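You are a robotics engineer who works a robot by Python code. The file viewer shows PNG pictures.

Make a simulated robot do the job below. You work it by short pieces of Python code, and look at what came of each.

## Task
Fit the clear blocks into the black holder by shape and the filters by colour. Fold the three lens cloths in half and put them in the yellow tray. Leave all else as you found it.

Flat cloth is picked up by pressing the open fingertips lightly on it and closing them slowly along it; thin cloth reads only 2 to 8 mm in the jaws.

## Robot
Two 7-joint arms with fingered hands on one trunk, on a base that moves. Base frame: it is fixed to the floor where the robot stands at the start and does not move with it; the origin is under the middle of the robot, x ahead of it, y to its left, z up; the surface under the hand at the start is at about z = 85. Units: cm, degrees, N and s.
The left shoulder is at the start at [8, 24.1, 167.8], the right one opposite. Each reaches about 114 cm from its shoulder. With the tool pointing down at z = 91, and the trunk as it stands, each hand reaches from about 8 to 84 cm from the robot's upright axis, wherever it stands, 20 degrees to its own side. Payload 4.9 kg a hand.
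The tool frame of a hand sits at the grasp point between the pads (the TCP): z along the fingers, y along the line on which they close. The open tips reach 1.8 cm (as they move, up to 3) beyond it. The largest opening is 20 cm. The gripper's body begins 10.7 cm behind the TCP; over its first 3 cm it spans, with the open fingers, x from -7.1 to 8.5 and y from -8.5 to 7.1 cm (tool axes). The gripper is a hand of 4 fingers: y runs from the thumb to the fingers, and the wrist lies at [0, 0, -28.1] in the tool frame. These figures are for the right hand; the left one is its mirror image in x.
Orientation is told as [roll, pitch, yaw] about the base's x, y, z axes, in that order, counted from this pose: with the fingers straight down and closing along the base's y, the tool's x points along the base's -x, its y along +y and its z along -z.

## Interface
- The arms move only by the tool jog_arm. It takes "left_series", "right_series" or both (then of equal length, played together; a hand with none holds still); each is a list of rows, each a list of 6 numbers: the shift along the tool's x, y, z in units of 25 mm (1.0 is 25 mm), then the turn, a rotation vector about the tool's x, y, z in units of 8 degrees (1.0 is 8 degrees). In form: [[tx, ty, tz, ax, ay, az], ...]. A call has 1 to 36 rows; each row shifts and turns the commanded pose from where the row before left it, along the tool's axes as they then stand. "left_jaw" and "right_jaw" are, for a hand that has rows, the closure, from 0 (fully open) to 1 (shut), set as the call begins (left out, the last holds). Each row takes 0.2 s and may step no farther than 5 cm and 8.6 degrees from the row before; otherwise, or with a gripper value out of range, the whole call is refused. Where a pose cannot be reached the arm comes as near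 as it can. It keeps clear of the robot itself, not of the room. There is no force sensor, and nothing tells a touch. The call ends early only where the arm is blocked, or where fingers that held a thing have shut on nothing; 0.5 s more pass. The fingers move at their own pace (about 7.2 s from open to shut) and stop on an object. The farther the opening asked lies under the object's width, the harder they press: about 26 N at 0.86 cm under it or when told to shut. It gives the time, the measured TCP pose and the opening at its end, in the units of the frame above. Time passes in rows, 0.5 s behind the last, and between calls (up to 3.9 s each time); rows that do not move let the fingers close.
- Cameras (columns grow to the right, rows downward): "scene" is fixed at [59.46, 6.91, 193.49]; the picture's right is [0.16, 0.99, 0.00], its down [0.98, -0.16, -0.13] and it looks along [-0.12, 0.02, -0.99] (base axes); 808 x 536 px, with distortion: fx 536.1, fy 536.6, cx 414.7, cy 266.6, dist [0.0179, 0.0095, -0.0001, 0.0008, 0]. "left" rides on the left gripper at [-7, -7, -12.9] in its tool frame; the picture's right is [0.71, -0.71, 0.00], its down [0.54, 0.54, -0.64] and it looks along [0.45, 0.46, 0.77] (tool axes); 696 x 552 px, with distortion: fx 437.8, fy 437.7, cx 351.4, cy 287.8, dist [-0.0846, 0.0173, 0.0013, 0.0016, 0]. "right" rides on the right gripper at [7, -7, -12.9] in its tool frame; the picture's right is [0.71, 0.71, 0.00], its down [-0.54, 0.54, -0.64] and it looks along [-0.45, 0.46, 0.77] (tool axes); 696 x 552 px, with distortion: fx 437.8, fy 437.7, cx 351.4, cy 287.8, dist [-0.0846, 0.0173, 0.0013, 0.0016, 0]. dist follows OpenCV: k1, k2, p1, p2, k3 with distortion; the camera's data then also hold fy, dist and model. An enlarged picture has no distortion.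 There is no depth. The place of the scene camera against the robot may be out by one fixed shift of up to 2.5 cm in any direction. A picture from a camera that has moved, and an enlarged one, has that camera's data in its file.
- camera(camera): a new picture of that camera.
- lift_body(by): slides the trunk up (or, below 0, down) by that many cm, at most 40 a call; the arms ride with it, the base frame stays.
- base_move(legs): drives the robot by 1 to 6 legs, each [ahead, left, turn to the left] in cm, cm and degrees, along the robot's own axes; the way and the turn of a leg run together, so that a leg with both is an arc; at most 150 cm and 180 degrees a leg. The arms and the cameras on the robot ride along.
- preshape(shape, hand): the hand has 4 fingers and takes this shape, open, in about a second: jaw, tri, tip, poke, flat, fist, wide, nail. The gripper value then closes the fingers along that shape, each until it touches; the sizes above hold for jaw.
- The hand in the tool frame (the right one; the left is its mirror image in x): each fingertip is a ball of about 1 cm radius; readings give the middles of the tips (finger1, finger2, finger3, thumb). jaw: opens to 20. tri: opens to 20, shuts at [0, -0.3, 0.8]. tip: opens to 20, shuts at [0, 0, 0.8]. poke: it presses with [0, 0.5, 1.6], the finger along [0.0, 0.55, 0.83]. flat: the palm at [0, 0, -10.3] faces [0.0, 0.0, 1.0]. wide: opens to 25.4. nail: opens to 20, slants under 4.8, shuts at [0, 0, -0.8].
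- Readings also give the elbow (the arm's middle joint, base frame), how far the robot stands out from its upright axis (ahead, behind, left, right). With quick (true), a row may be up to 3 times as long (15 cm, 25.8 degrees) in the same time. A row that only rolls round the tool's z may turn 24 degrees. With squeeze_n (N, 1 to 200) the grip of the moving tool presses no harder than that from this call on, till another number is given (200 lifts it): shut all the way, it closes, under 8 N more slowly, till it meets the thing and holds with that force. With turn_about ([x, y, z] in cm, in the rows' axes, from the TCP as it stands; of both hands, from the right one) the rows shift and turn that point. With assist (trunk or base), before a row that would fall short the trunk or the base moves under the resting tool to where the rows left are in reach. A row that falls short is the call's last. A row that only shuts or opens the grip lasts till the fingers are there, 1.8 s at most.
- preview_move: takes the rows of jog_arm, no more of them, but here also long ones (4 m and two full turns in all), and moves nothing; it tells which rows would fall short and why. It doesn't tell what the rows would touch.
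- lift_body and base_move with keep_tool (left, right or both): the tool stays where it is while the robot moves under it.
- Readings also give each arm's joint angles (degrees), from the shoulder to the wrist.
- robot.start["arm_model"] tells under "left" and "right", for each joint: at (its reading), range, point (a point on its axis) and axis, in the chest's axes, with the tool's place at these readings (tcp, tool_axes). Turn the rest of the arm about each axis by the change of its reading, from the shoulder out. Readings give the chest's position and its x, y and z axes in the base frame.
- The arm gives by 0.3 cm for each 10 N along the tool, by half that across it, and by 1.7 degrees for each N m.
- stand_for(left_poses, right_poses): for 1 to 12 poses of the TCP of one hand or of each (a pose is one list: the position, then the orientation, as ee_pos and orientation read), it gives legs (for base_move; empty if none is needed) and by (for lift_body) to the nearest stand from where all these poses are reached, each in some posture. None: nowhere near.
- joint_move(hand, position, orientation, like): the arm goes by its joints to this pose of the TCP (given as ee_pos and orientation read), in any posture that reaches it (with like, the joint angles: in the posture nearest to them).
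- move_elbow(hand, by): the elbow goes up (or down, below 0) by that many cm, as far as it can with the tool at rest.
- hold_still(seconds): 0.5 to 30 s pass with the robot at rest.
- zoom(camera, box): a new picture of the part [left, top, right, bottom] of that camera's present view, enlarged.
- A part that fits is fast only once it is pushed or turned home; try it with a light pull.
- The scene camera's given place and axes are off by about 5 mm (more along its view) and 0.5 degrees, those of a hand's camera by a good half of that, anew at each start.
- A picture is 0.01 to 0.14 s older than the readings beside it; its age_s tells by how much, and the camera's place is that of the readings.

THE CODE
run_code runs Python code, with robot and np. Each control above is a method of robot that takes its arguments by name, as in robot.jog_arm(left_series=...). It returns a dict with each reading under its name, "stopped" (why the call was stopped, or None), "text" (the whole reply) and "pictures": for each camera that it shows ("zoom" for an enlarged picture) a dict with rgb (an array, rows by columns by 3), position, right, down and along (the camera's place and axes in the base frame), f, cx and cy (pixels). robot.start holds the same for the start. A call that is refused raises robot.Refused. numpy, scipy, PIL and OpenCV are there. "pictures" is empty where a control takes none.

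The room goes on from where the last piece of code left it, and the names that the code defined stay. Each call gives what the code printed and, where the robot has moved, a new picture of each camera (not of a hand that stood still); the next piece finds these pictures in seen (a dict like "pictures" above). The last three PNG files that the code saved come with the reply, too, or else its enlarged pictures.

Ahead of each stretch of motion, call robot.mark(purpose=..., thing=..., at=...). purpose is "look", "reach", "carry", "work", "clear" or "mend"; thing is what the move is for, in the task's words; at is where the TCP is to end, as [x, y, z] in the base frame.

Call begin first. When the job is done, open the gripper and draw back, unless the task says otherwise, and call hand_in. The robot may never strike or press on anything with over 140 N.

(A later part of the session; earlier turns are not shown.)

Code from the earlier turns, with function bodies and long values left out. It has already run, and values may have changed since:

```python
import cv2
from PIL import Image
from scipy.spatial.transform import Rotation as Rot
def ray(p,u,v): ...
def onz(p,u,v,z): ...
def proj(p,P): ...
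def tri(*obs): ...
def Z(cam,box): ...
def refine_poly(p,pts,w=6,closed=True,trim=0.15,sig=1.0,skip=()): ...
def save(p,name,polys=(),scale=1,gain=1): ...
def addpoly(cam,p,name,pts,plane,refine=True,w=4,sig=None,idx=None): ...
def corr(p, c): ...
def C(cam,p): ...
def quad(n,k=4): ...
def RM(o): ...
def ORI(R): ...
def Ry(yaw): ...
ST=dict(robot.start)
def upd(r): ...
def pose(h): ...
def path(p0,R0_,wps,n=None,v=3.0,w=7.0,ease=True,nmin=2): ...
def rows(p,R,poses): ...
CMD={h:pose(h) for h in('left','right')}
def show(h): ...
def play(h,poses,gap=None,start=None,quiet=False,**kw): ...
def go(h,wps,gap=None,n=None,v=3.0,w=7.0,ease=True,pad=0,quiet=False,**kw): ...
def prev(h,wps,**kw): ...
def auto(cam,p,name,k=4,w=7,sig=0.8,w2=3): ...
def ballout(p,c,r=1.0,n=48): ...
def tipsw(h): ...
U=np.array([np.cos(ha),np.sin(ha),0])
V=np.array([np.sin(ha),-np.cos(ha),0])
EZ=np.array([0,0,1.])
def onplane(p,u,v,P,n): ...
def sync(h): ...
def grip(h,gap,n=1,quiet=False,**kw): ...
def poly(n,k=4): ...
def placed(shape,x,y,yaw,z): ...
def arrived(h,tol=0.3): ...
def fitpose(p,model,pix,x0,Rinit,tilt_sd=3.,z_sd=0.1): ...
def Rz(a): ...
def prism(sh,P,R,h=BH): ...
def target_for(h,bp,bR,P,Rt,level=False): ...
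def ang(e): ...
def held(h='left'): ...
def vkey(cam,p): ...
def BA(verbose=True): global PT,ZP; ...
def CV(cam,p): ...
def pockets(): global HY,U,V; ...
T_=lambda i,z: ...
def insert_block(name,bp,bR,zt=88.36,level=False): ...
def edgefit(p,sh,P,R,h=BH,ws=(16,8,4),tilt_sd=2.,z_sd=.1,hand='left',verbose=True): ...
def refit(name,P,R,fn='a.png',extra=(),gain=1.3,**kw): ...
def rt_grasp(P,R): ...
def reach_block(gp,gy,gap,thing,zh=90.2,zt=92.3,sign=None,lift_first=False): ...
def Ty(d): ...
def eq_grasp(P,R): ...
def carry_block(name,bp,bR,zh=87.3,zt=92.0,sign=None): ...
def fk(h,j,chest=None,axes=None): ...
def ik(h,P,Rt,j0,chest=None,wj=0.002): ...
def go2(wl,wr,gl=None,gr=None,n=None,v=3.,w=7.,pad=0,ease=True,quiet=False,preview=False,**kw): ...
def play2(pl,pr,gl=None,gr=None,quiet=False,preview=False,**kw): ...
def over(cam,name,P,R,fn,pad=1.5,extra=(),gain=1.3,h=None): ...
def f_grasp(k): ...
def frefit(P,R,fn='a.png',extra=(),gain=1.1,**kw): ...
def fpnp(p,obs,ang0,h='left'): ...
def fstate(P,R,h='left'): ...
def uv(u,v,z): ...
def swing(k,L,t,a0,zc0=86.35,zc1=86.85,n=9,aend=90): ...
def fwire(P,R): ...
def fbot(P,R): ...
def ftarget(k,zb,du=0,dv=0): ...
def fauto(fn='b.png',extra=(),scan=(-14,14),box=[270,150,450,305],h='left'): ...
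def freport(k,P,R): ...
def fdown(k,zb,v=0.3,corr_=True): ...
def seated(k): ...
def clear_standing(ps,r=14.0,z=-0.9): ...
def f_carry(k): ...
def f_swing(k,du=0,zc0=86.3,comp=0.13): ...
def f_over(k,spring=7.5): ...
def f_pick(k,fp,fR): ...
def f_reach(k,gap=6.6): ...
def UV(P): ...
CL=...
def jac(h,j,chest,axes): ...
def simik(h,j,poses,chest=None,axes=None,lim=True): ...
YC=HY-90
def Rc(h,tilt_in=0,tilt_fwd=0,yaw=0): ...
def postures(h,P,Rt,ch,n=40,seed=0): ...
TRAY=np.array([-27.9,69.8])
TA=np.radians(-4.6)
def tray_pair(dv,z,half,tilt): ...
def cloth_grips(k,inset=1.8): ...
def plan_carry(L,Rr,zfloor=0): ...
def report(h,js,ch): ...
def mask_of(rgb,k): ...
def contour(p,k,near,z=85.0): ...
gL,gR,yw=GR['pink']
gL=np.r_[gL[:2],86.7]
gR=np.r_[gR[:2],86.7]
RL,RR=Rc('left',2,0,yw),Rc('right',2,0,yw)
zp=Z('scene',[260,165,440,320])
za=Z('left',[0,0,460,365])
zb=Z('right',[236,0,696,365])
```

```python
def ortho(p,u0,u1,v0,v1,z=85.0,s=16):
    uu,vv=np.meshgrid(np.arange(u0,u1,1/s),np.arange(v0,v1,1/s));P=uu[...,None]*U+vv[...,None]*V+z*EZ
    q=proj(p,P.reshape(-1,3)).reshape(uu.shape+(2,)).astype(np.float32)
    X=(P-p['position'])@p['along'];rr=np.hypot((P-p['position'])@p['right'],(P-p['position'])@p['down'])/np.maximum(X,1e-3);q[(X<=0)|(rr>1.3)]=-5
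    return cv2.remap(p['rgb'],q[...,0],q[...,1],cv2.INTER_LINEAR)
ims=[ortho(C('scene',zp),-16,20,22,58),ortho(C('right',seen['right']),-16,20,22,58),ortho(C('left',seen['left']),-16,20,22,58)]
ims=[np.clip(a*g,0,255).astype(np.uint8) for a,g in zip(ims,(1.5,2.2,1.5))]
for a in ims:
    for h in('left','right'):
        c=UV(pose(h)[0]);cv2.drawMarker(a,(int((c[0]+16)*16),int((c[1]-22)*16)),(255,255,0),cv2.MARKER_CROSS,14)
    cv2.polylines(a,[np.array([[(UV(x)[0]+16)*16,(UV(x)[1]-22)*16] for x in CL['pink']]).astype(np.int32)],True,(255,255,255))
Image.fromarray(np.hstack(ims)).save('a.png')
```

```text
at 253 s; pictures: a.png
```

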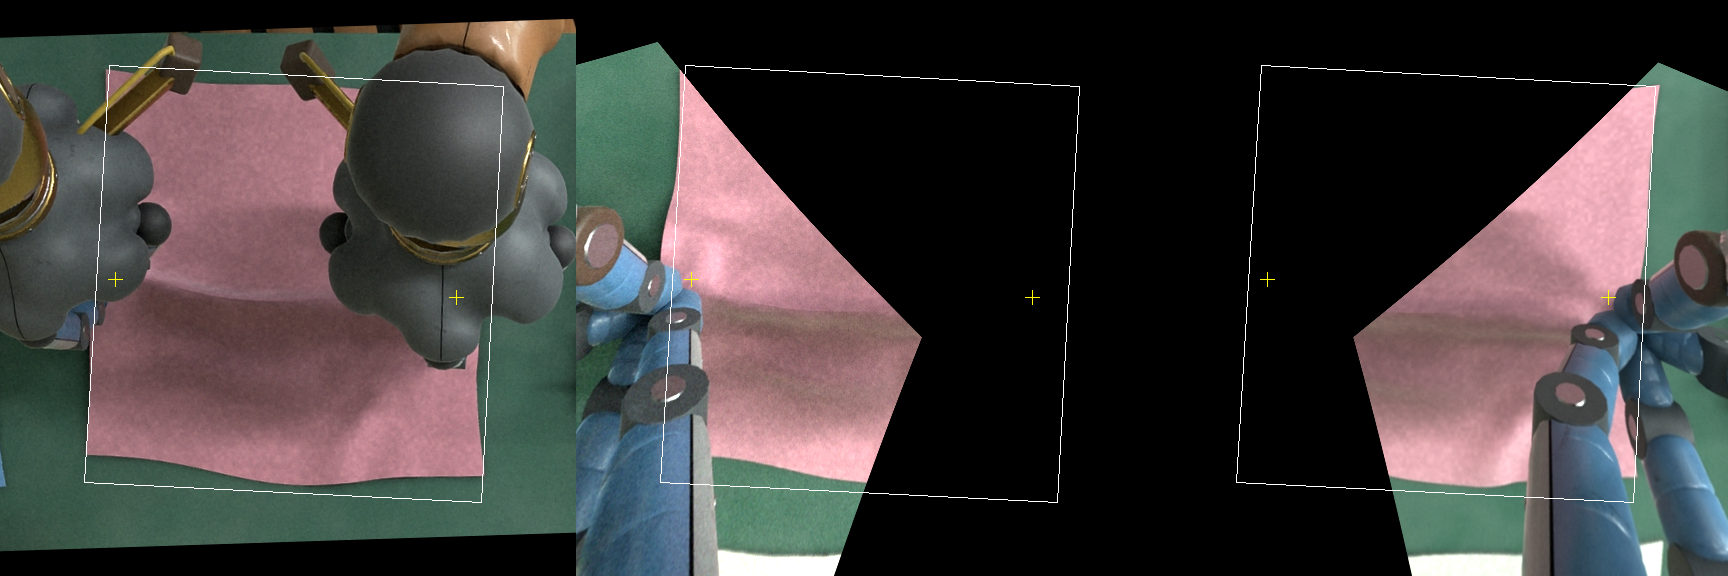

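```python
def Rd(h,inner_down=0,tilt_fwd=0,yaw=0):
    s=1 if h=='right' else -1
    inner=s*U;ax=np.cross(EZ,inner)   # positive turn lowers the inner side
    return Rz(yaw)@Rot.from_rotvec(-U*np.radians(tilt_fwd)).as_matrix()@Rot.from_rotvec(ax*np.radians(inner_down)).as_matrix()@Ry(YC+45*s)
for h in('left','right'): print(h,[UV(Rd(h,1.5)@t).round(2) for t in([4.5,0,.8],[0,4.5,.8],[-4.5,0,.8],[0,-4.5,.8])],UV(Rd(h)@[7*(1 if h=='right' else -1),-7,-13]))
yw=-3.0
sL,sR=uv(14.3,39.9,86.85),uv(-10.4,38.6,86.85)
RL,RR=Rd('left',1.5,0,yw),Rd('right',1.5,0,yw)
wl=[(CMD['left'][0]+[0,0,.4],CMD['left'][1]),(sL+[0,0,3.2],RL),(sL,RL)];wr=[(CMD['right'][0]+[0,0,.4],CMD['right'][1]),(sR+[0,0,3.2],RR),(sR,RR)]
def check2(pl,pr):
    for h,ps in(('left',pl),('right',pr)): print(h,report(h,simik(h,ST[h+'_joint angles'],ps),np.array(ST['chest position'])))
pl=[wl[0]]*3+path(*wl[0],wl[1:2],n=10)+path(*wl[1],wl[2:],n=6);pr=[wr[0]]*3+path(*wr[0],wr[1:2],n=10)+path(*wr[1],wr[2:],n=6)
check2(pl,pr);play2(pl,pr,preview=True)
robot.mark(purpose='mend',thing='pink lens cloth',at=sL.tolist())
play2(pl,pr,gl=7,gr=7)
print([UV(t).round(2) for t in tipsw('left')],[UV(t).round(2) for t in tipsw('right')])
```

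```text
left [array([ 3.2 ,  3.18, -0.72]), array([-3.16,  3.18, -0.88]), array([-3.16, -3.18, -0.88]), array([ 3.2 , -3.18, -0.72])] [ 0.  -9.9 13. ]
right [array([ 3.16, -3.18, -0.88]), array([ 3.16,  3.18, -0.88]), array([-3.2 ,  3.18, -0.72]), array([-3.2 , -3.18, -0.72])] [-0.  -9.9 13. ]
left j3 -19..-14 j4min 108 j6min -105 j7 -34..12 elbowU 24..24 elbow r min 24 zmin 112 wristU min 13
right j3 -1..7 j4min 118 j6min -103 j7 -13..29 elbowU -30..-27 elbow r min 27 zmin 113 wristU min -10
19 every row is in reach
left fingertips at the last pose, as now bent (base frame): [[41.1, 6.0, 85.9], [42.6, 5.6, 85.7], [42.8, 7.1, 85.9], [41.3, 7.5, 85.9]]
right fingertips at the last pose, as now bent (base frame): [[35.7, -16.8, 85.7], [36.9, -17.2, 86.0], [36.5, -18.5, 85.8], [35.2, -18.0, 85.9]]
left t 257.7 pos [41.85, 6.49, 87.04] ori [-0.7, 0.8, -148.5] gap 7.02 | cmd [41.87  6.6  86.85] [  -1.06    1.06 -148.77] 
  j [-12.3, -9.6, -13.8, 109.4, -3.4, -100.1, -33.3] elbow [4.3, 23.9, 112.0] tips [[-4.49, 0.0, 0.77], [-0.05, 4.46, 0.87], [4.57, -0.06, 0.83], [0.05, -4.55, 0.85]] stopped None
right t 257.7 pos [35.93, -17.51, 87.02] ori [-1.0, -0.7, -59.0] gap 7.04 | cmd [ 35.98 -17.42  86.85] [ -1.06  -1.06 -58.75] 
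  j [-23.7, -21.7, 6.6, 119.2, 1.6, -98.4, -13.1] elbow [-3.4, -29.6, 113.7] tips [[4.35, 0.06, 0.82], [0.01, 4.35, 0.77], [-4.56, 0.0, 0.78], [0.02, -4.52, 0.83]] stopped None
[array([11.19, 36.58, 86.21]), array([10.87, 42.87, 86.11]), array([17.32, 43.25, 86.27]), array([17.61, 36.88, 86.25])] [array([-7.23, 35.71, 86.15]), array([-7.61, 41.8 , 86.17]), array([-13.91,  41.6 ,  86.3 ]), array([-13.5 ,  35.18,  86.27])]
at 258 s; pictures: scene, right, left
```

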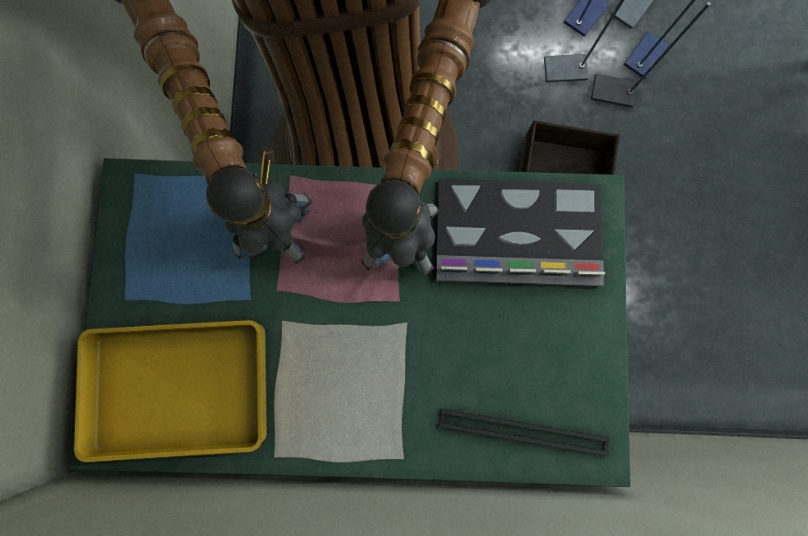

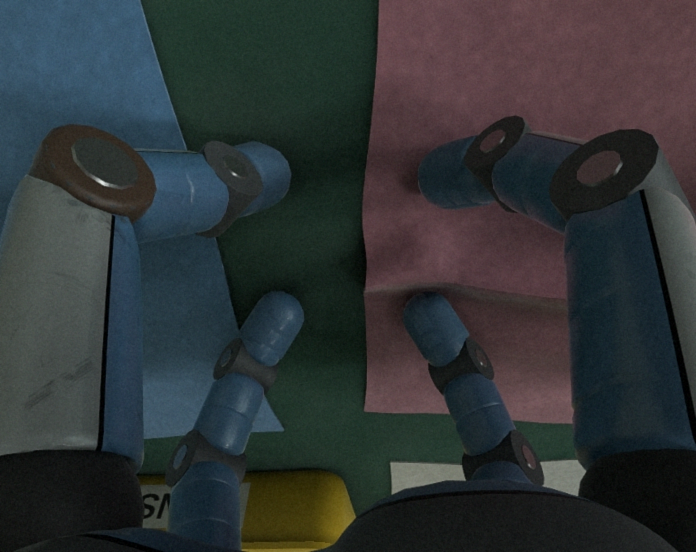

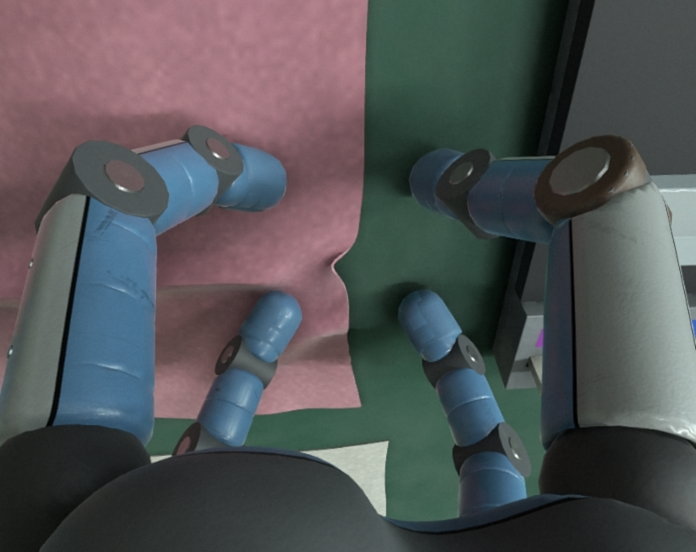

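```python
eU=Rz(yw)@U
robot.mark(purpose='work',thing='pink lens cloth',at=(sL-2.4*eU).tolist())
n=6
play2([(sL-eU*1.24*(i+1)/n,RL) for i in range(n)],[(sR+eU*1.24*(i+1)/n,RR) for i in range(n)],gl=3.5,gr=3.5,squeeze_n=18)
print([UV(t).round(2) for t in tipsw('left')],[UV(t).round(2) for t in tipsw('right')])
```

```text
left t 259.4 pos [41.54, 5.3, 86.85] ori [-1.0, 1.0, -148.5] gap 3.04 | cmd [41.57  5.39 86.85] [  -1.06    1.06 -148.77] 
  j [-13.0, -9.2, -15.0, 108.7, -3.8, -100.1, -31.4] elbow [4.6, 23.8, 112.0] tips [[-1.79, 0.02, 0.24], [-0.09, 1.23, 0.2], [1.03, -0.05, 0.06], [-0.02, -1.59, 0.34]] stopped None
right t 259.4 pos [36.17, -16.27, 87.0] ori [-1.2, -0.7, -59.0] gap 3.63 | cmd [ 36.27 -16.22  86.85] [ -1.06  -1.06 -58.75] 
  j [-24.2, -20.8, 5.4, 118.7, 0.9, -98.9, -11.7] elbow [-2.8, -29.3, 113.5] tips [[2.9, -0.1, 0.74], [0.04, 2.63, 0.77], [-2.66, 0.0, 0.78], [-0.01, -2.68, 0.83]] stopped None
[array([11.75, 38.51, 86.58]), array([12.  , 40.58, 86.63]), array([13.69, 40.55, 86.81]), array([14.13, 38.74, 86.54])] [array([-7.15, 36.56, 86.23]), array([-7.47, 40.5 , 86.17]), array([-11.23,  40.34,  86.25]), array([-11.04,  36.57,  86.23])]
at 260 s; pictures: scene, right, left
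```

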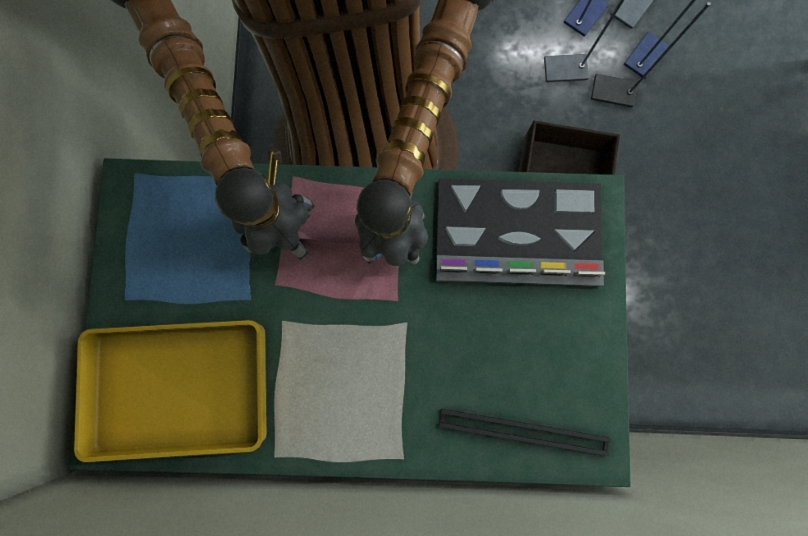

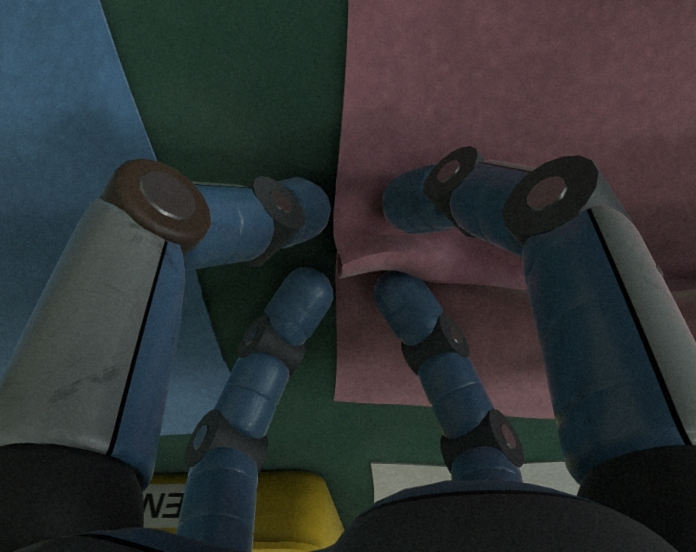

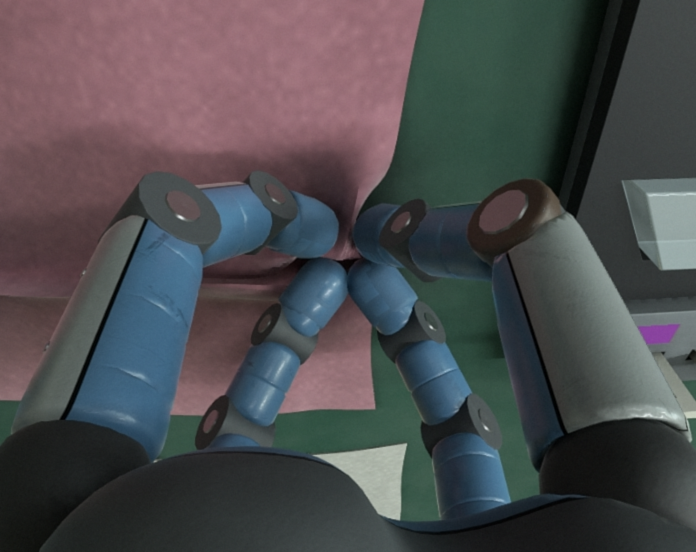

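```python
n=6;cl=CMD['left'];cr=CMD['right']
play2([cl]*n,[(cr[0]+eU*1.1*(i+1)/n,RR) for i in range(n)],gl=0,gr=0,squeeze_n=18)
print([UV(t).round(2) for t in tipsw('left')],[UV(t).round(2) for t in tipsw('right')])
za=Z('left',[230,130,480,350]);zb=Z('right',[230,130,480,350]);save(za,'a.png',gain=1.5);save(zb,'b.png',gain=2)
```

```text
left t 261.8 pos [41.69, 5.33, 87.12] ori [-0.9, 1.1, -148.5] gap 0.04 | cmd [41.57  5.39 86.85] [  -1.06    1.06 -148.77] 
  j [-13.0, -9.1, -15.0, 109.0, -3.8, -100.3, -31.5] elbow [4.6, 23.8, 112.0] tips [[-1.43, 0.19, 1.01], [-0.01, 1.93, 0.69], [0.91, 0.06, 0.97], [-0.04, -1.03, 0.83]] stopped None
right t 261.8 pos [36.58, -15.42, 87.1] ori [-1.3, -1.6, -59.1] gap 0.53 | cmd [ 36.54 -15.15  86.85] [ -1.06  -1.06 -58.75] 
  j [-24.6, -20.0, 4.3, 118.2, -0.4, -99.2, -10.3] elbow [-2.2, -29.1, 113.4] tips [[2.58, 0.06, 0.75], [0.01, 2.15, 0.83], [-1.86, -0.09, 0.81], [-0.03, -0.5, 1.0]] stopped None
[array([11.94, 39.03, 86.08]), array([11.6 , 41.25, 86.4 ]), array([13.61, 40.68, 86.17]), array([13.78, 39.24, 86.31])] [array([-6.38, 37.15, 86.28]), array([-6.91, 40.42, 86.22]), array([-9.8 , 39.99, 86.34]), array([-8.71, 38.46, 86.11])]
at 262 s; pictures: scene, right, left, a.png, b.png
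```

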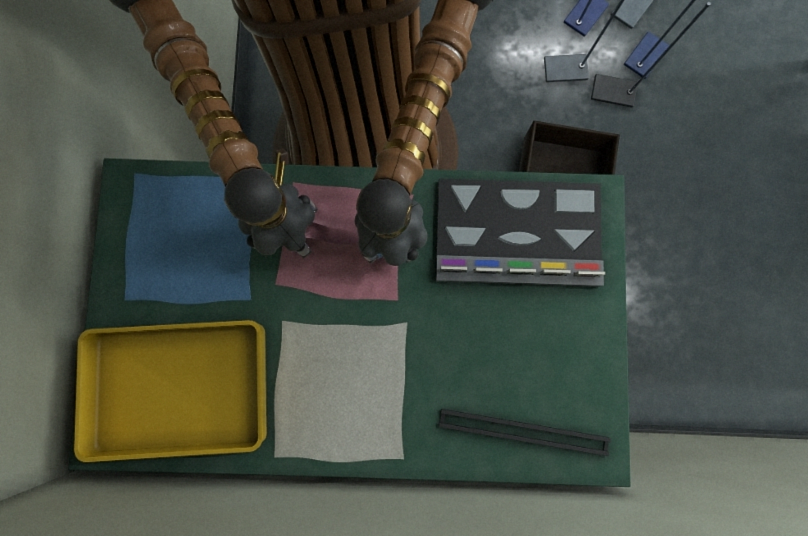

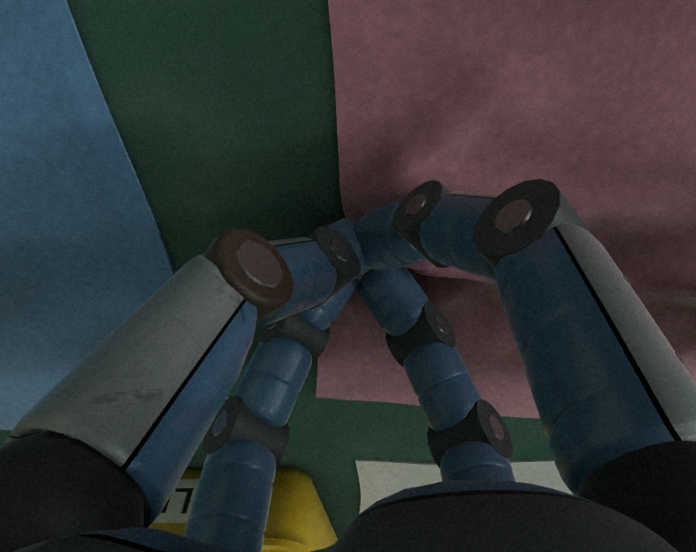

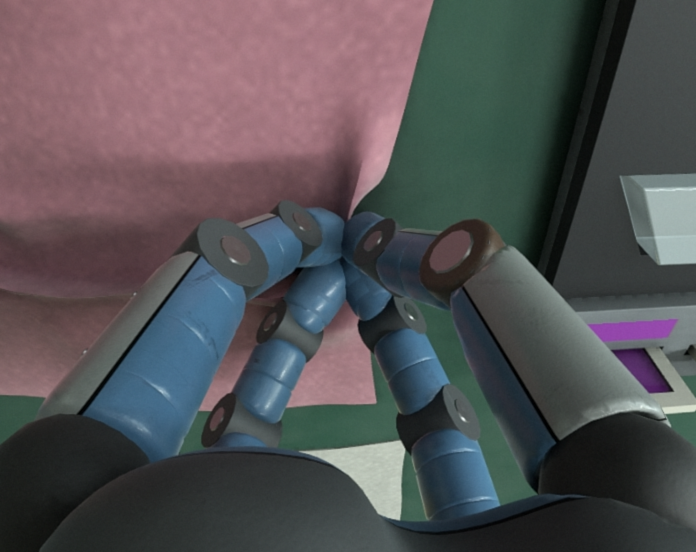

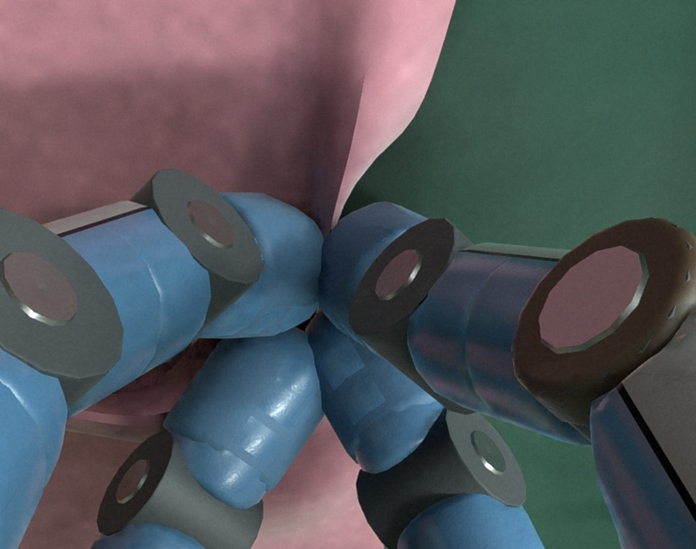

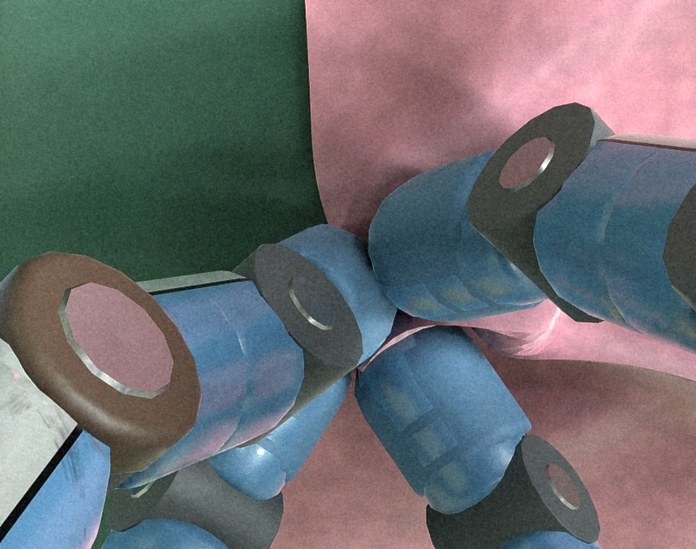

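```python
print(CMD)
show('left');show('right')
```

```text
{'left': (array([41.57,  5.39, 86.85]), array([[ 0.85,  0.52,  0.01],
       [ 0.52, -0.85,  0.03],
       [ 0.02, -0.02, -1.  ]])), 'right': (array([ 36.54, -15.15,  86.85]), array([[-0.52,  0.85, -0.01],
       [ 0.85,  0.52, -0.03],
       [-0.02, -0.02, -1.  ]]))}
left t 261.8 pos [41.69, 5.33, 87.12] ori [-0.9, 1.1, -148.5] gap 0.04 | cmd [41.57  5.39 86.85] [  -1.06    1.06 -148.77] 
  j [-13.0, -9.1, -15.0, 109.0, -3.8, -100.3, -31.5] elbow [4.6, 23.8, 112.0] tips [[-1.43, 0.19, 1.01], [-0.01, 1.93, 0.69], [0.91, 0.06, 0.97], [-0.04, -1.03, 0.83]] stopped None
right t 261.8 pos [36.58, -15.42, 87.1] ori [-1.3, -1.6, -59.1] gap 0.53 | cmd [ 36.54 -15.15  86.85] [ -1.06  -1.06 -58.75] 
  j [-24.6, -20.0, 4.3, 118.2, -0.4, -99.2, -10.3] elbow [-2.2, -29.1, 113.4] tips [[2.58, 0.06, 0.75], [0.01, 2.15, 0.83], [-1.86, -0.09, 0.81], [-0.03, -0.5, 1.0]] stopped None
at 262 s; pictures: none, as the robot has not moved
```

```python
robot.mark(purpose='work',thing='pink lens cloth',at=[float(x) for x in np.r_[CMD['left'][0][:2],92]])
L0=CMD['left'][0].copy();R0c=CMD['right'][0].copy()
up=lambda P,z:np.r_[P[:2],z]
r=go2([(up(L0,92),Rd('left',1.5,4,-3))],[(up(R0c,92),Rd('right',1.5,4,-3))],v=1.6)
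p=Z('scene',[60,140,430,480]);save(p,'/tmp/a.png')
```

```text
left t 263.9 pos [41.55, 5.31, 92.06] ori [1.6, 3.7, -148.4] gap 0.0 | cmd [41.57  5.39 92.  ] [   1.77    3.89 -148.65] 
  j [-13.6, -10.7, -15.2, 117.1, -5.3, -103.5, -31.5] elbow [3.5, 24.1, 112.1] tips [[-1.2, 0.35, 0.98], [0.1, 1.47, 0.47], [0.74, 0.36, 0.92], [0.01, -0.82, 0.88]] stopped None
right t 263.9 pos [36.5, -15.2, 91.98] ori [1.6, -3.8, -59.1] gap 0.42 | cmd [ 36.54 -15.15  92.  ] [  1.77  -3.89 -58.87] 
  j [-26.7, -21.5, 4.4, 126.0, -2.0, -102.3, -8.7] elbow [-3.0, -30.0, 113.7] tips [[1.39, -0.13, 0.16], [0.02, 1.46, 0.6], [-1.28, 0.07, 0.72], [-0.05, -0.33, 0.66]] stopped None
at 264 s; pictures: scene, right, left, a.png
```

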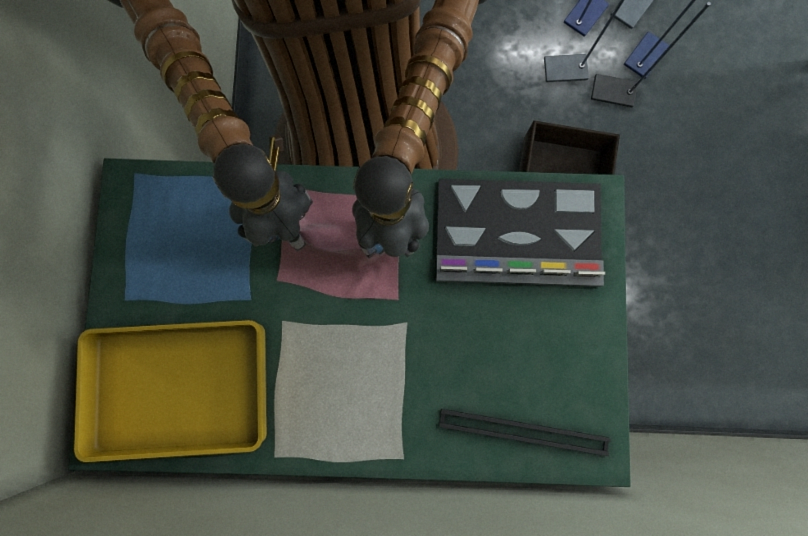

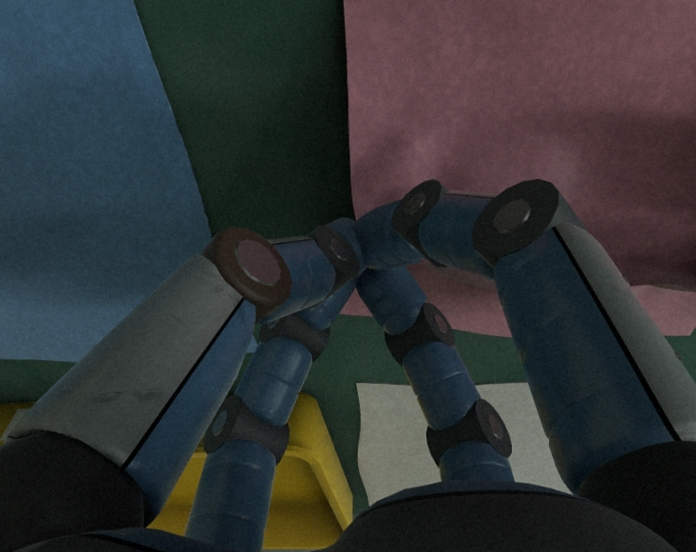

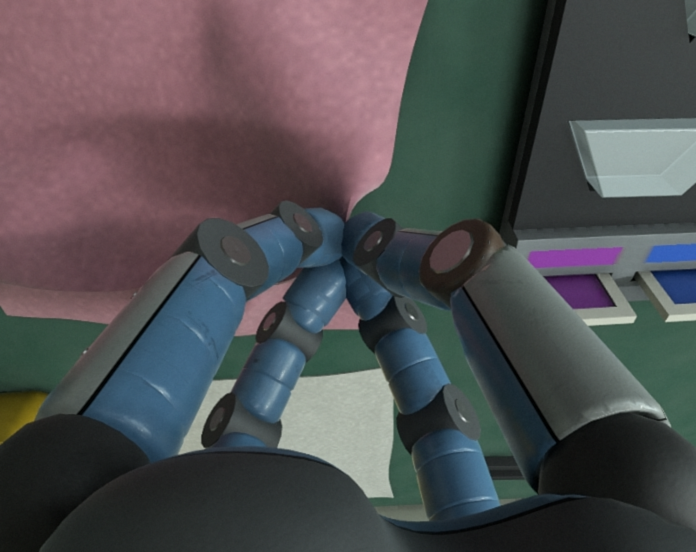

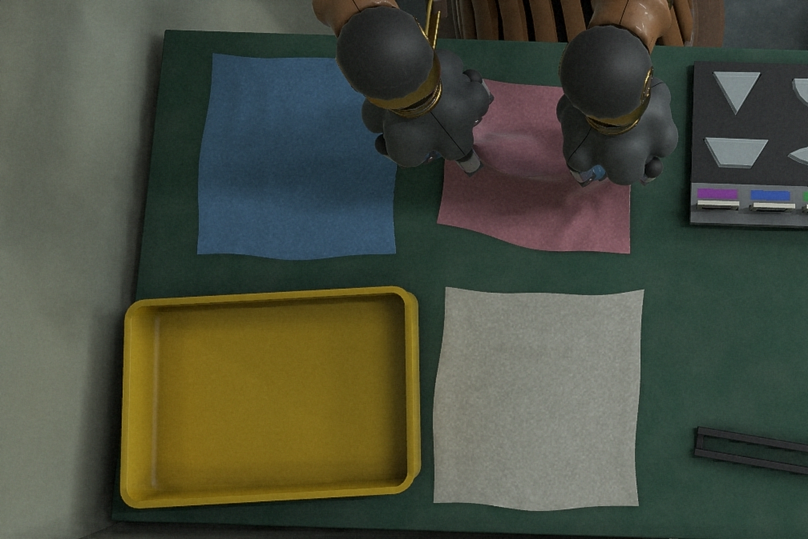

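```python
a=Z('right',[230,110,500,330]);b=Z('left',[210,110,480,330]);c=Z('scene',[230,170,440,320])
save(a,'/tmp/a.png',gain=2.0);save(b,'/tmp/b.png',gain=1.3);save(c,'/tmp/c.png',gain=1.5)
```

```text
at 264 s; pictures: a.png, b.png, c.png
```

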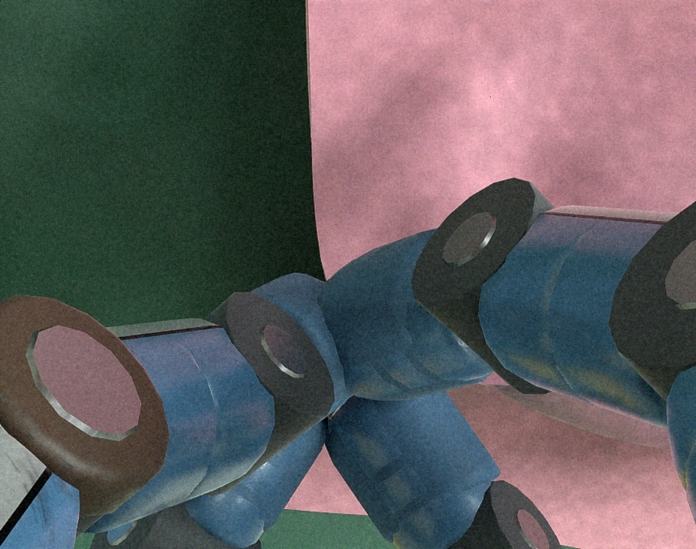

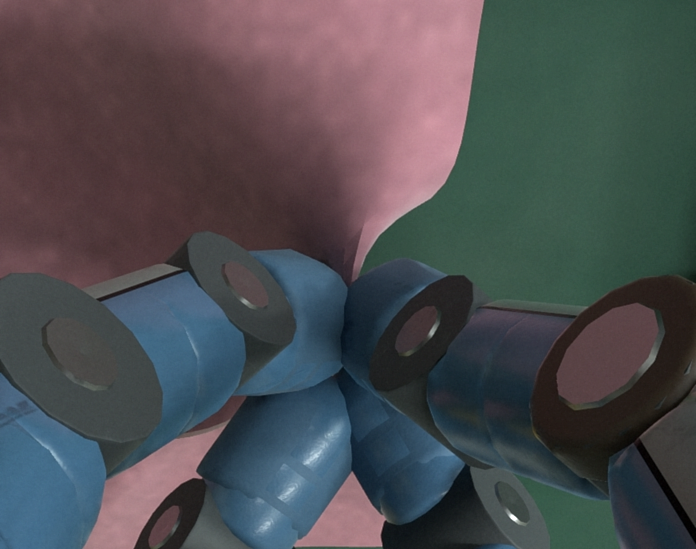

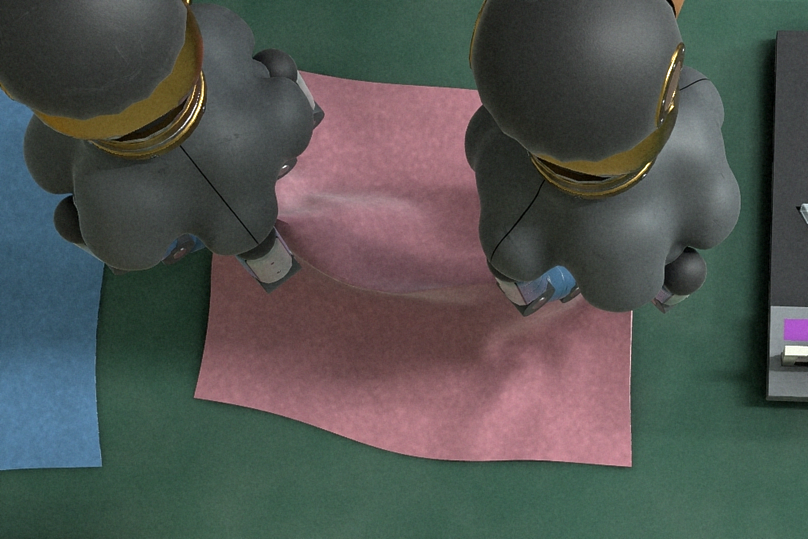

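```python
p=C('scene',Z('scene',[230,170,440,320]))
for px in [(196,397),(420,460),(632,466),(303,71),(480,90),(213,255),(632,312)]:
    P=onz(p,[px],85.0) ;print(px,np.round(UV(np.array(P).reshape(-1,3)[0]),2))
a=C('right',seen['right']);b=C('left',seen['left'])
oa=ortho(a,-22,22,22,60,85.0,14);ob=ortho(b,-22,22,22,60,85.0,14);oc=ortho(C('scene',Z('scene',[150,130,470,350])),-22,22,22,60,85.0,14)
save(np.hstack([oa,ob,oc]),'/tmp/a.png',gain=1.5)
```

```text
Traceback (most recent call last):
  File "code116", line 3, in <module>
    P=onz(p,[px],85.0) ;print(px,np.round(UV(np.array(P).reshape(-1,3)[0]),2))
TypeError: onz() missing 1 required positional argument: 'z'
at 264 s; pictures: 362_zoom.png
```

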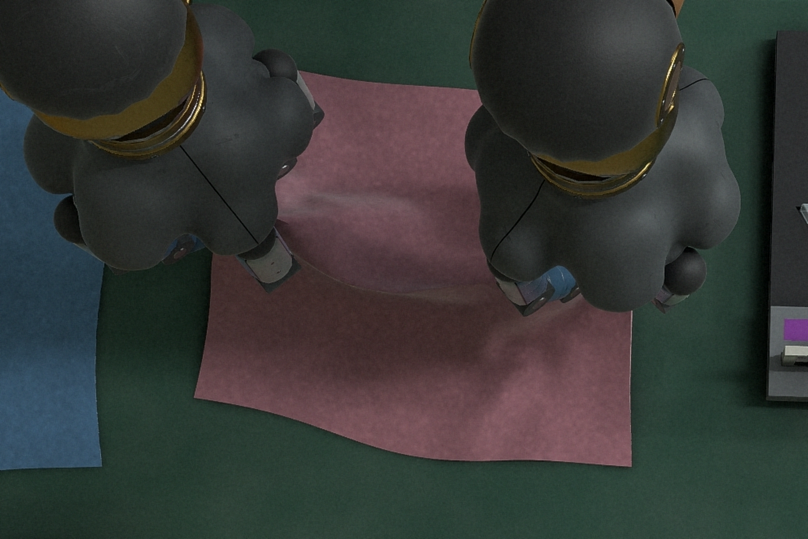

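```python
for px in [(196,397),(420,460),(632,466),(303,71),(480,90),(213,255),(632,312)]:
    P=onz(p,px[0],px[1],85.0) ;print(px,np.round(UV(np.array(P).reshape(-1,3)[0]),2))
a=C('right',seen['right']);b=C('left',seen['left'])
oa=ortho(a,-22,22,22,60,85.0,14);ob=ortho(b,-22,22,22,60,85.0,14);oc=ortho(C('scene',Z('scene',[150,130,470,350])),-22,22,22,60,85.0,14)
save(np.hstack([oa,ob,oc]),'/tmp/a.png',gain=1.5)
print(CL)
```

```text
(196, 397) [-10.63  48.32  85.  ]
(420, 460) [ 2.15 51.45 85.  ]
(632, 466) [14.03 51.4  85.  ]
(303, 71) [-5.71 29.3  85.  ]
(480, 90) [ 4.52 30.08 85.  ]
(213, 255) [-10.19  40.19  85.  ]
(632, 312) [13.72 42.69 85.  ]
{'blue': array([[ 18.79, -45.71,  85.  ],
       [ 22.66, -20.94,  85.  ],
       [ 48.59, -25.27,  85.  ],
       [ 44.35, -49.88,  85.  ]]), 'pink': array([[ 23.91, -13.85,  85.  ],
       [ 29.83,  10.1 ,  85.  ],
       [ 55.07,   3.87,  85.  ],
       [ 49.25, -20.25,  85.  ]]), 'white': array([[ 53.72, -19.4 ,  85.  ],
       [ 57.96,   5.21,  85.  ],
       [ 83.78,   0.47,  85.  ],
       [ 79.45, -24.07,  85.  ]])}
at 264 s; pictures: a.png
```

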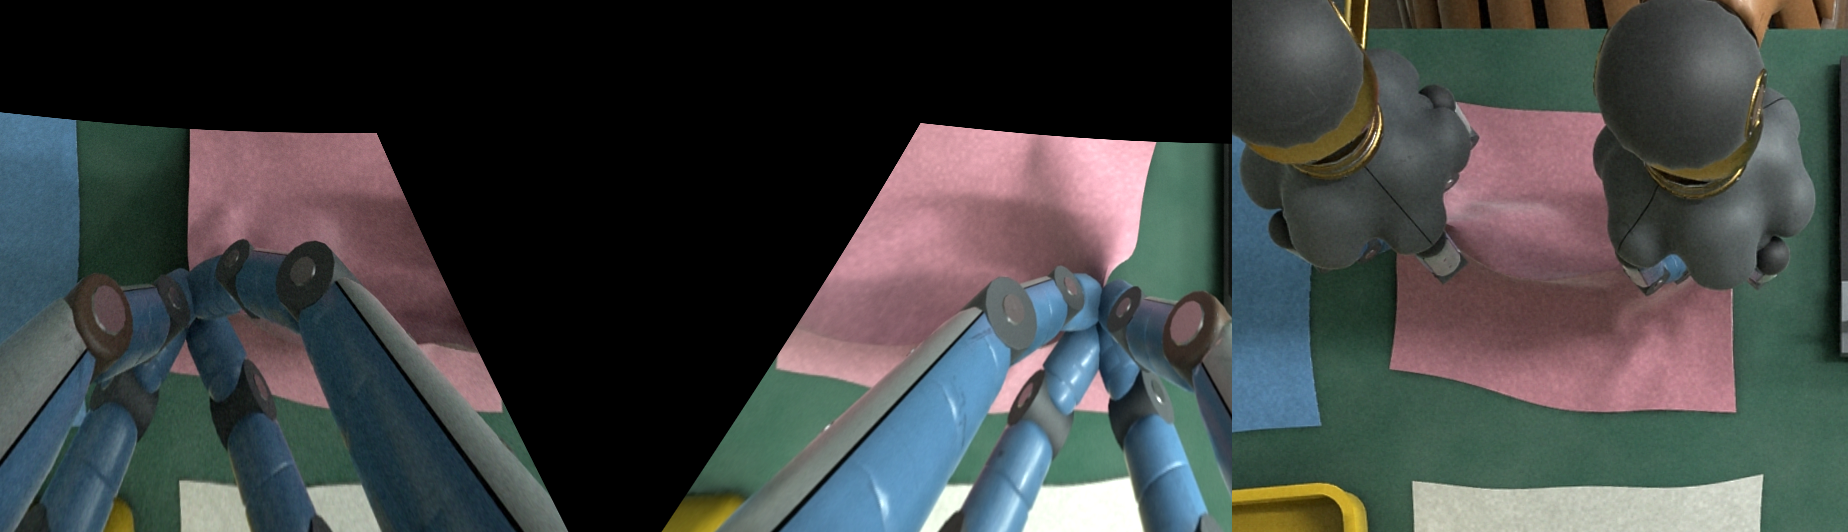

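```python
TAD=np.degrees(TA)
def tray_pair(dv,z,half,tilt,du=0):
    a=np.array([np.cos(TA),np.sin(TA)]);n=np.array([-a[1],a[0]]);c=TRAY+dv*n+du*a
    l=c+half*a;r=c-half*a
    return (uv(l[0],l[1],z),Rd('left',1.5,tilt,-3)),(uv(r[0],r[1],z),Rd('right',1.5,tilt,-3))
L=CMD['left'][0].copy();Rr=CMD['right'][0].copy();e=(L-Rr)/np.linalg.norm(L-Rr);print(np.linalg.norm(L-Rr),TAD,TRAY)
half=np.linalg.norm(L-Rr)/2+.5
L1=L+.5*e;R1=Rr-.5*e
wl=[(up(L1,98),Rd('left',1.5,10,-3)),(up(L1,103.3),Rd('left',1.5,16,-3))];wr=[(up(R1,98),Rd('right',1.5,10,-3)),(up(R1,103.3),Rd('right',1.5,16,-3))]
far=tray_pair(8,103.5,half,24)
wl2=[(up(L1+(far[0][0]-L1)*.8,104),far[0][1]),(up(far[0][0],101.5),far[0][1])];wr2=[(up(R1+(far[1][0]-R1)*.8,104),far[1][1]),(up(far[1][0],101.5),far[1][1])]
ll=[];lr=[]
for dv,z,t in[(7.6,98.5,23),(5.5,95.5,20),(1,91.8,14),(-3.5,88.8,8)]:
    a,b=tray_pair(dv,z,half,t);ll.append(a);lr.append(b)
pl=path(*CMD['left'],wl+wl2+ll,n=34);pr=path(*CMD['right'],wr+wr2+lr,n=34)
print(len(pl),len(pr));check2(pl,pr);play2(pl,pr,preview=True)
```

```text
21.154186971823684 -4.6000000000000005 [-27.9  69.8]
34 34
left j3 -24..-15 j4min 43 j6min -106 j7 -33..-5 elbowU 9..25 elbow r min 24 zmin 112 wristU min -18
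right j3 2..40 j4min 89 j6min -107 j7 -67..-7 elbowU -32..-19 elbow r min 27 zmin 112 wristU min -38
34 every row is in reach
left fingertips at the last pose, as now bent (base frame): [[60.4, -30.0, 87.8], [62.0, -30.2, 88.6], [62.1, -28.9, 88.2], [60.8, -28.4, 88.0]]
right fingertips at the last pose, as now bent (base frame): [[57.9, -50.1, 88.5], [60.0, -50.5, 88.4], [59.5, -52.3, 88.4], [58.5, -51.4, 88.2]]
at 264 s; pictures: scene
```

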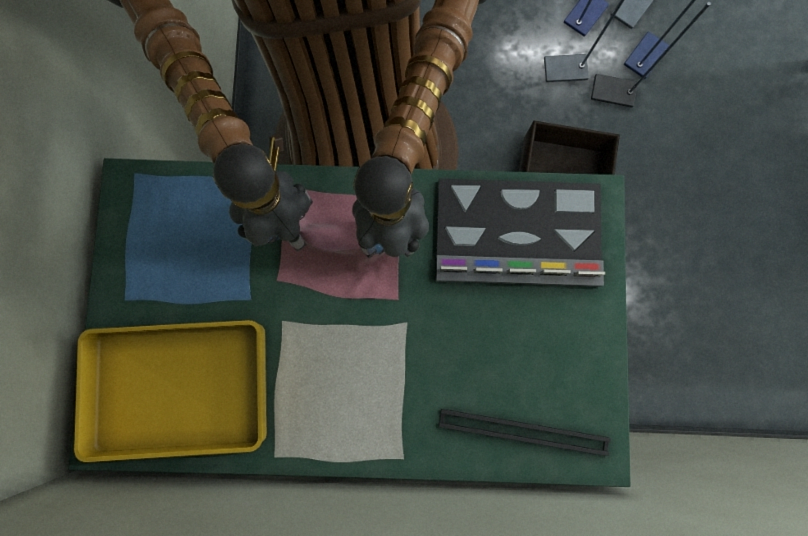

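```python
robot.mark(purpose='work',thing='pink lens cloth',at=[float(x) for x in wl[-1][0]])
r=go2(wl,wr,v=1.8)
p=Z('scene',[60,140,430,480]);save(p,'/tmp/a.png',gain=1.3)
```

```text
left t 266.1 pos [41.75, 5.79, 103.3] ori [10.5, 12.1, -147.4] gap 0.0 | cmd [ 41.69   5.88 103.3 ] [  10.44   12.28 -147.42] 
  j [-15.2, -13.8, -15.6, 134.7, -9.7, -106.0, -32.7] elbow [1.1, 24.9, 112.4] tips [[-1.2, 0.35, 0.98], [0.1, 1.47, 0.47], [0.74, 0.36, 0.92], [0.01, -0.82, 0.88]] stopped None
right t 266.1 pos [36.41, -15.7, 103.27] ori [10.4, -12.4, -60.2] gap 0.4 | cmd [ 36.42 -15.64 103.3 ] [ 10.44 -12.28 -60.1 ] 
  j [-29.5, -24.5, 1.3, 142.7, -11.9, -106.9, -7.2] elbow [-4.7, -31.4, 114.4] tips [[1.39, -0.13, 0.16], [0.02, 1.46, 0.6], [-1.28, 0.07, 0.72], [-0.05, -0.33, 0.66]] stopped None
at 266 s; pictures: scene, right, left, a.png
```

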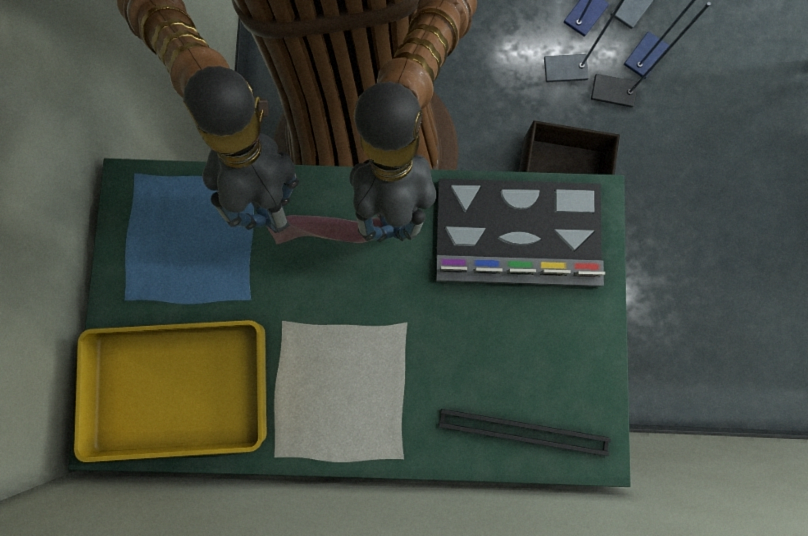

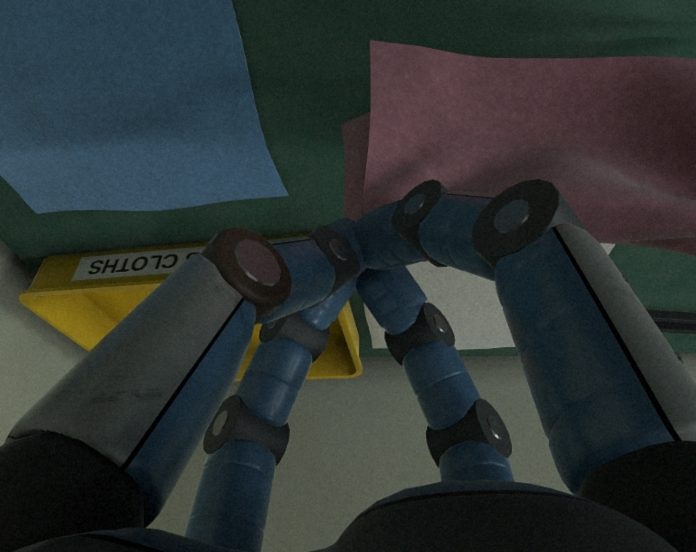

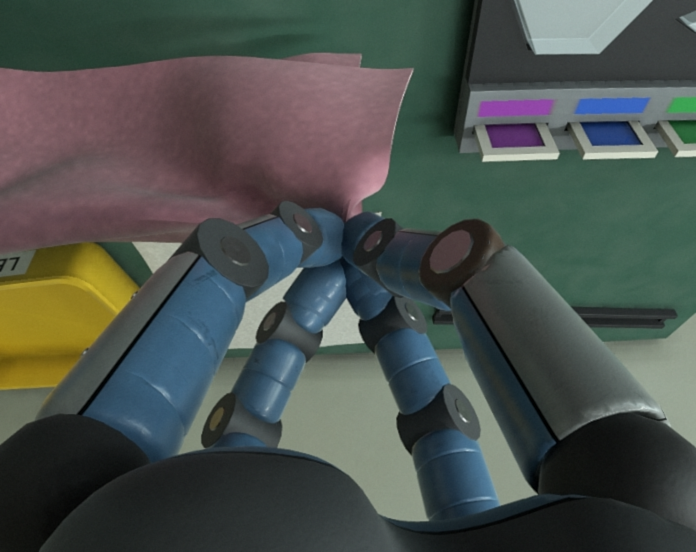

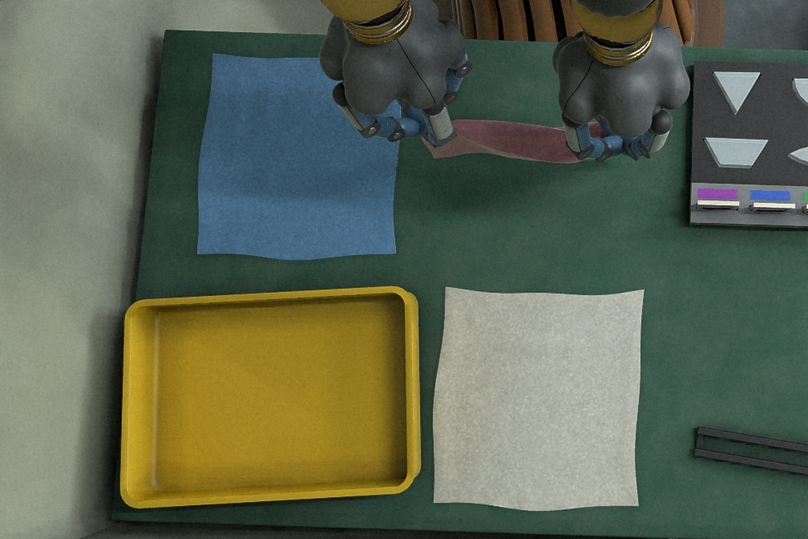

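```python
def tri(*obs):
    A=np.zeros((3,3));b=np.zeros(3)
    for p,u,v in obs:
        o,d=ray(p,u,v);d=d/np.linalg.norm(d);M=np.eye(3)-np.outer(d,d);A+=M;b+=M@o
    X=np.linalg.solve(A,b)
    return X,[np.round(proj(p,X)[0]-(u,v),1) for p,u,v in obs]
a=C('right',seen['right']);b=C('left',seen['left']);s=C('scene',Z('scene',[230,190,410,280]));save(s,'/tmp/a.png',gain=1.6)
for nm,pp,px in(('R near',a,(371,41)),('R far',a,(342,124)),('L near',b,(413,69)),('L far',b,(361,54))):
    print(nm,[np.round(UV(onz(pp,*px,z)),1).tolist() for z in(88,90,92,94)])
print(UV(CMD['left'][0]),UV(CMD['right'][0]))
```

```text
R near [[-8.2, 37.8, 88.0], [-8.1, 36.8, 90.0], [-8.1, 35.9, 92.0], [-8.1, 34.9, 94.0]]
R far [[-10.2, 43.2, 88.0], [-10.0, 41.8, 90.0], [-9.8, 40.4, 92.0], [-9.6, 39.0, 94.0]]
L near [[17.6, 40.5, 88.0], [17.3, 39.4, 90.0], [17.0, 38.3, 92.0], [16.7, 37.2, 94.0]]
L far [[14.5, 39.4, 88.0], [14.4, 38.4, 90.0], [14.4, 37.3, 92.0], [14.3, 36.3, 94.0]]
[ 13.56  39.86 103.3 ] [ -8.56  38.7  103.3 ]
at 268 s; pictures: a.png
```

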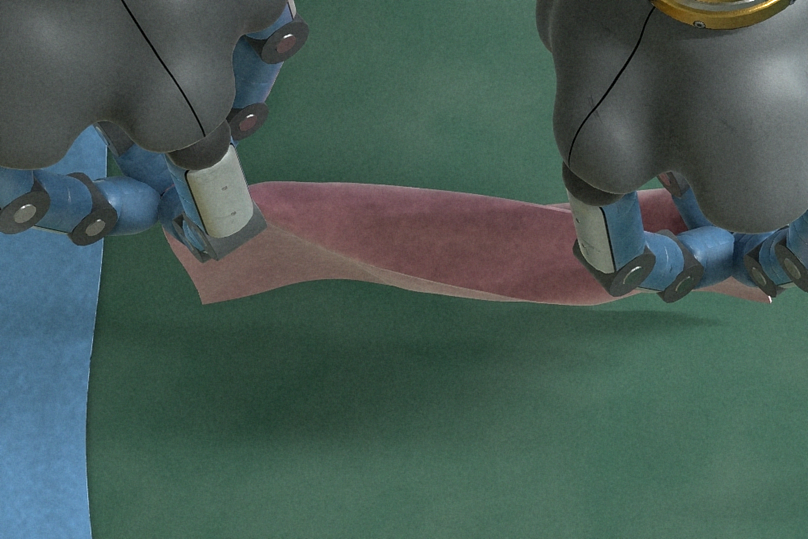

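```python
for nm,o in(('R far',[(a,342,124),(s,203,303)]),('L near',[(b,413,69),(s,770,302)])):
    X,e_=tri(*o);print(nm,UV(X),e_)
```

```text
R far [-9.99 41.46 90.53] [array([-0.8,  0.3]), array([ 1.2, -0.1])]
L near [15.86 40.07 89.4 ] [array([-26.6,   6.9]), array([34.8, -7. ])]
at 268 s; pictures: none, as the robot has not moved
```

```python
def plan_tray(half,zf=0,du=0):
    L=CMD['left'][0];Rr=CMD['right'][0]
    far=tray_pair(7.5,101+zf,half,22,du)
    w=[[],[]]
    for i,P in enumerate((L,Rr)):
        F=far[i][0];h=('left','right')[i]
        w[i]=[(up(P+(F-P)*.2,105.8),Rd(h,1.5,20,-3)),(up(P+(F-P)*.8,105.8),Rd(h,1.5,22,-3)),far[i]]
    ll=[];lr=[]
    for dv,z,t in[(7,98.4,22),(4,97.0,19),(.8,94.8,15),(-2.5,91.8,10),(-5,88.8,5)]:
        a_,b_=tray_pair(dv,z+zf,half,t,du);ll.append(a_);lr.append(b_)
    return w[0],w[1],ll,lr
wl,wr,ll,lr=plan_tray(half)
pl=path(*CMD['left'],wl+ll,n=34);pr=path(*CMD['right'],wr+lr,n=34)
print(len(pl),len(pr));check2(pl,pr);play2(pl,pr,preview=True)
for q in(wl[-1],wr[-1],ll[-1],lr[-1]):print(UV(q[0]), UV(q[0]-28*q[1][:,2]))
```

```text
34 34
left j3 -23..-16 j4min 43 j6min -107 j7 -32..-5 elbowU 8..24 elbow r min 24 zmin 112 wristU min -18
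right j3 3..38 j4min 89 j6min -107 j7 -67..-9 elbowU -31..-20 elbow r min 27 zmin 112 wristU min -39
34 every row is in reach
left fingertips at the last pose, as now bent (base frame): [[58.9, -29.8, 87.8], [60.5, -30.1, 88.4], [60.6, -28.7, 88.0], [59.3, -28.2, 87.9]]
right fingertips at the last pose, as now bent (base frame): [[56.4, -50.0, 88.6], [58.5, -50.3, 88.4], [57.9, -52.1, 88.3], [56.9, -51.2, 88.2]]
[-16.26  76.39 101.  ] [-16.44  65.88 126.95]
[-38.34  78.16 101.  ] [-37.06  67.73 126.95]
[-17.26  63.93  88.8 ] [-17.86  61.45 116.68]
[-39.34  65.7   88.8 ] [-38.48  63.31 116.68]
at 268 s; pictures: scene
```

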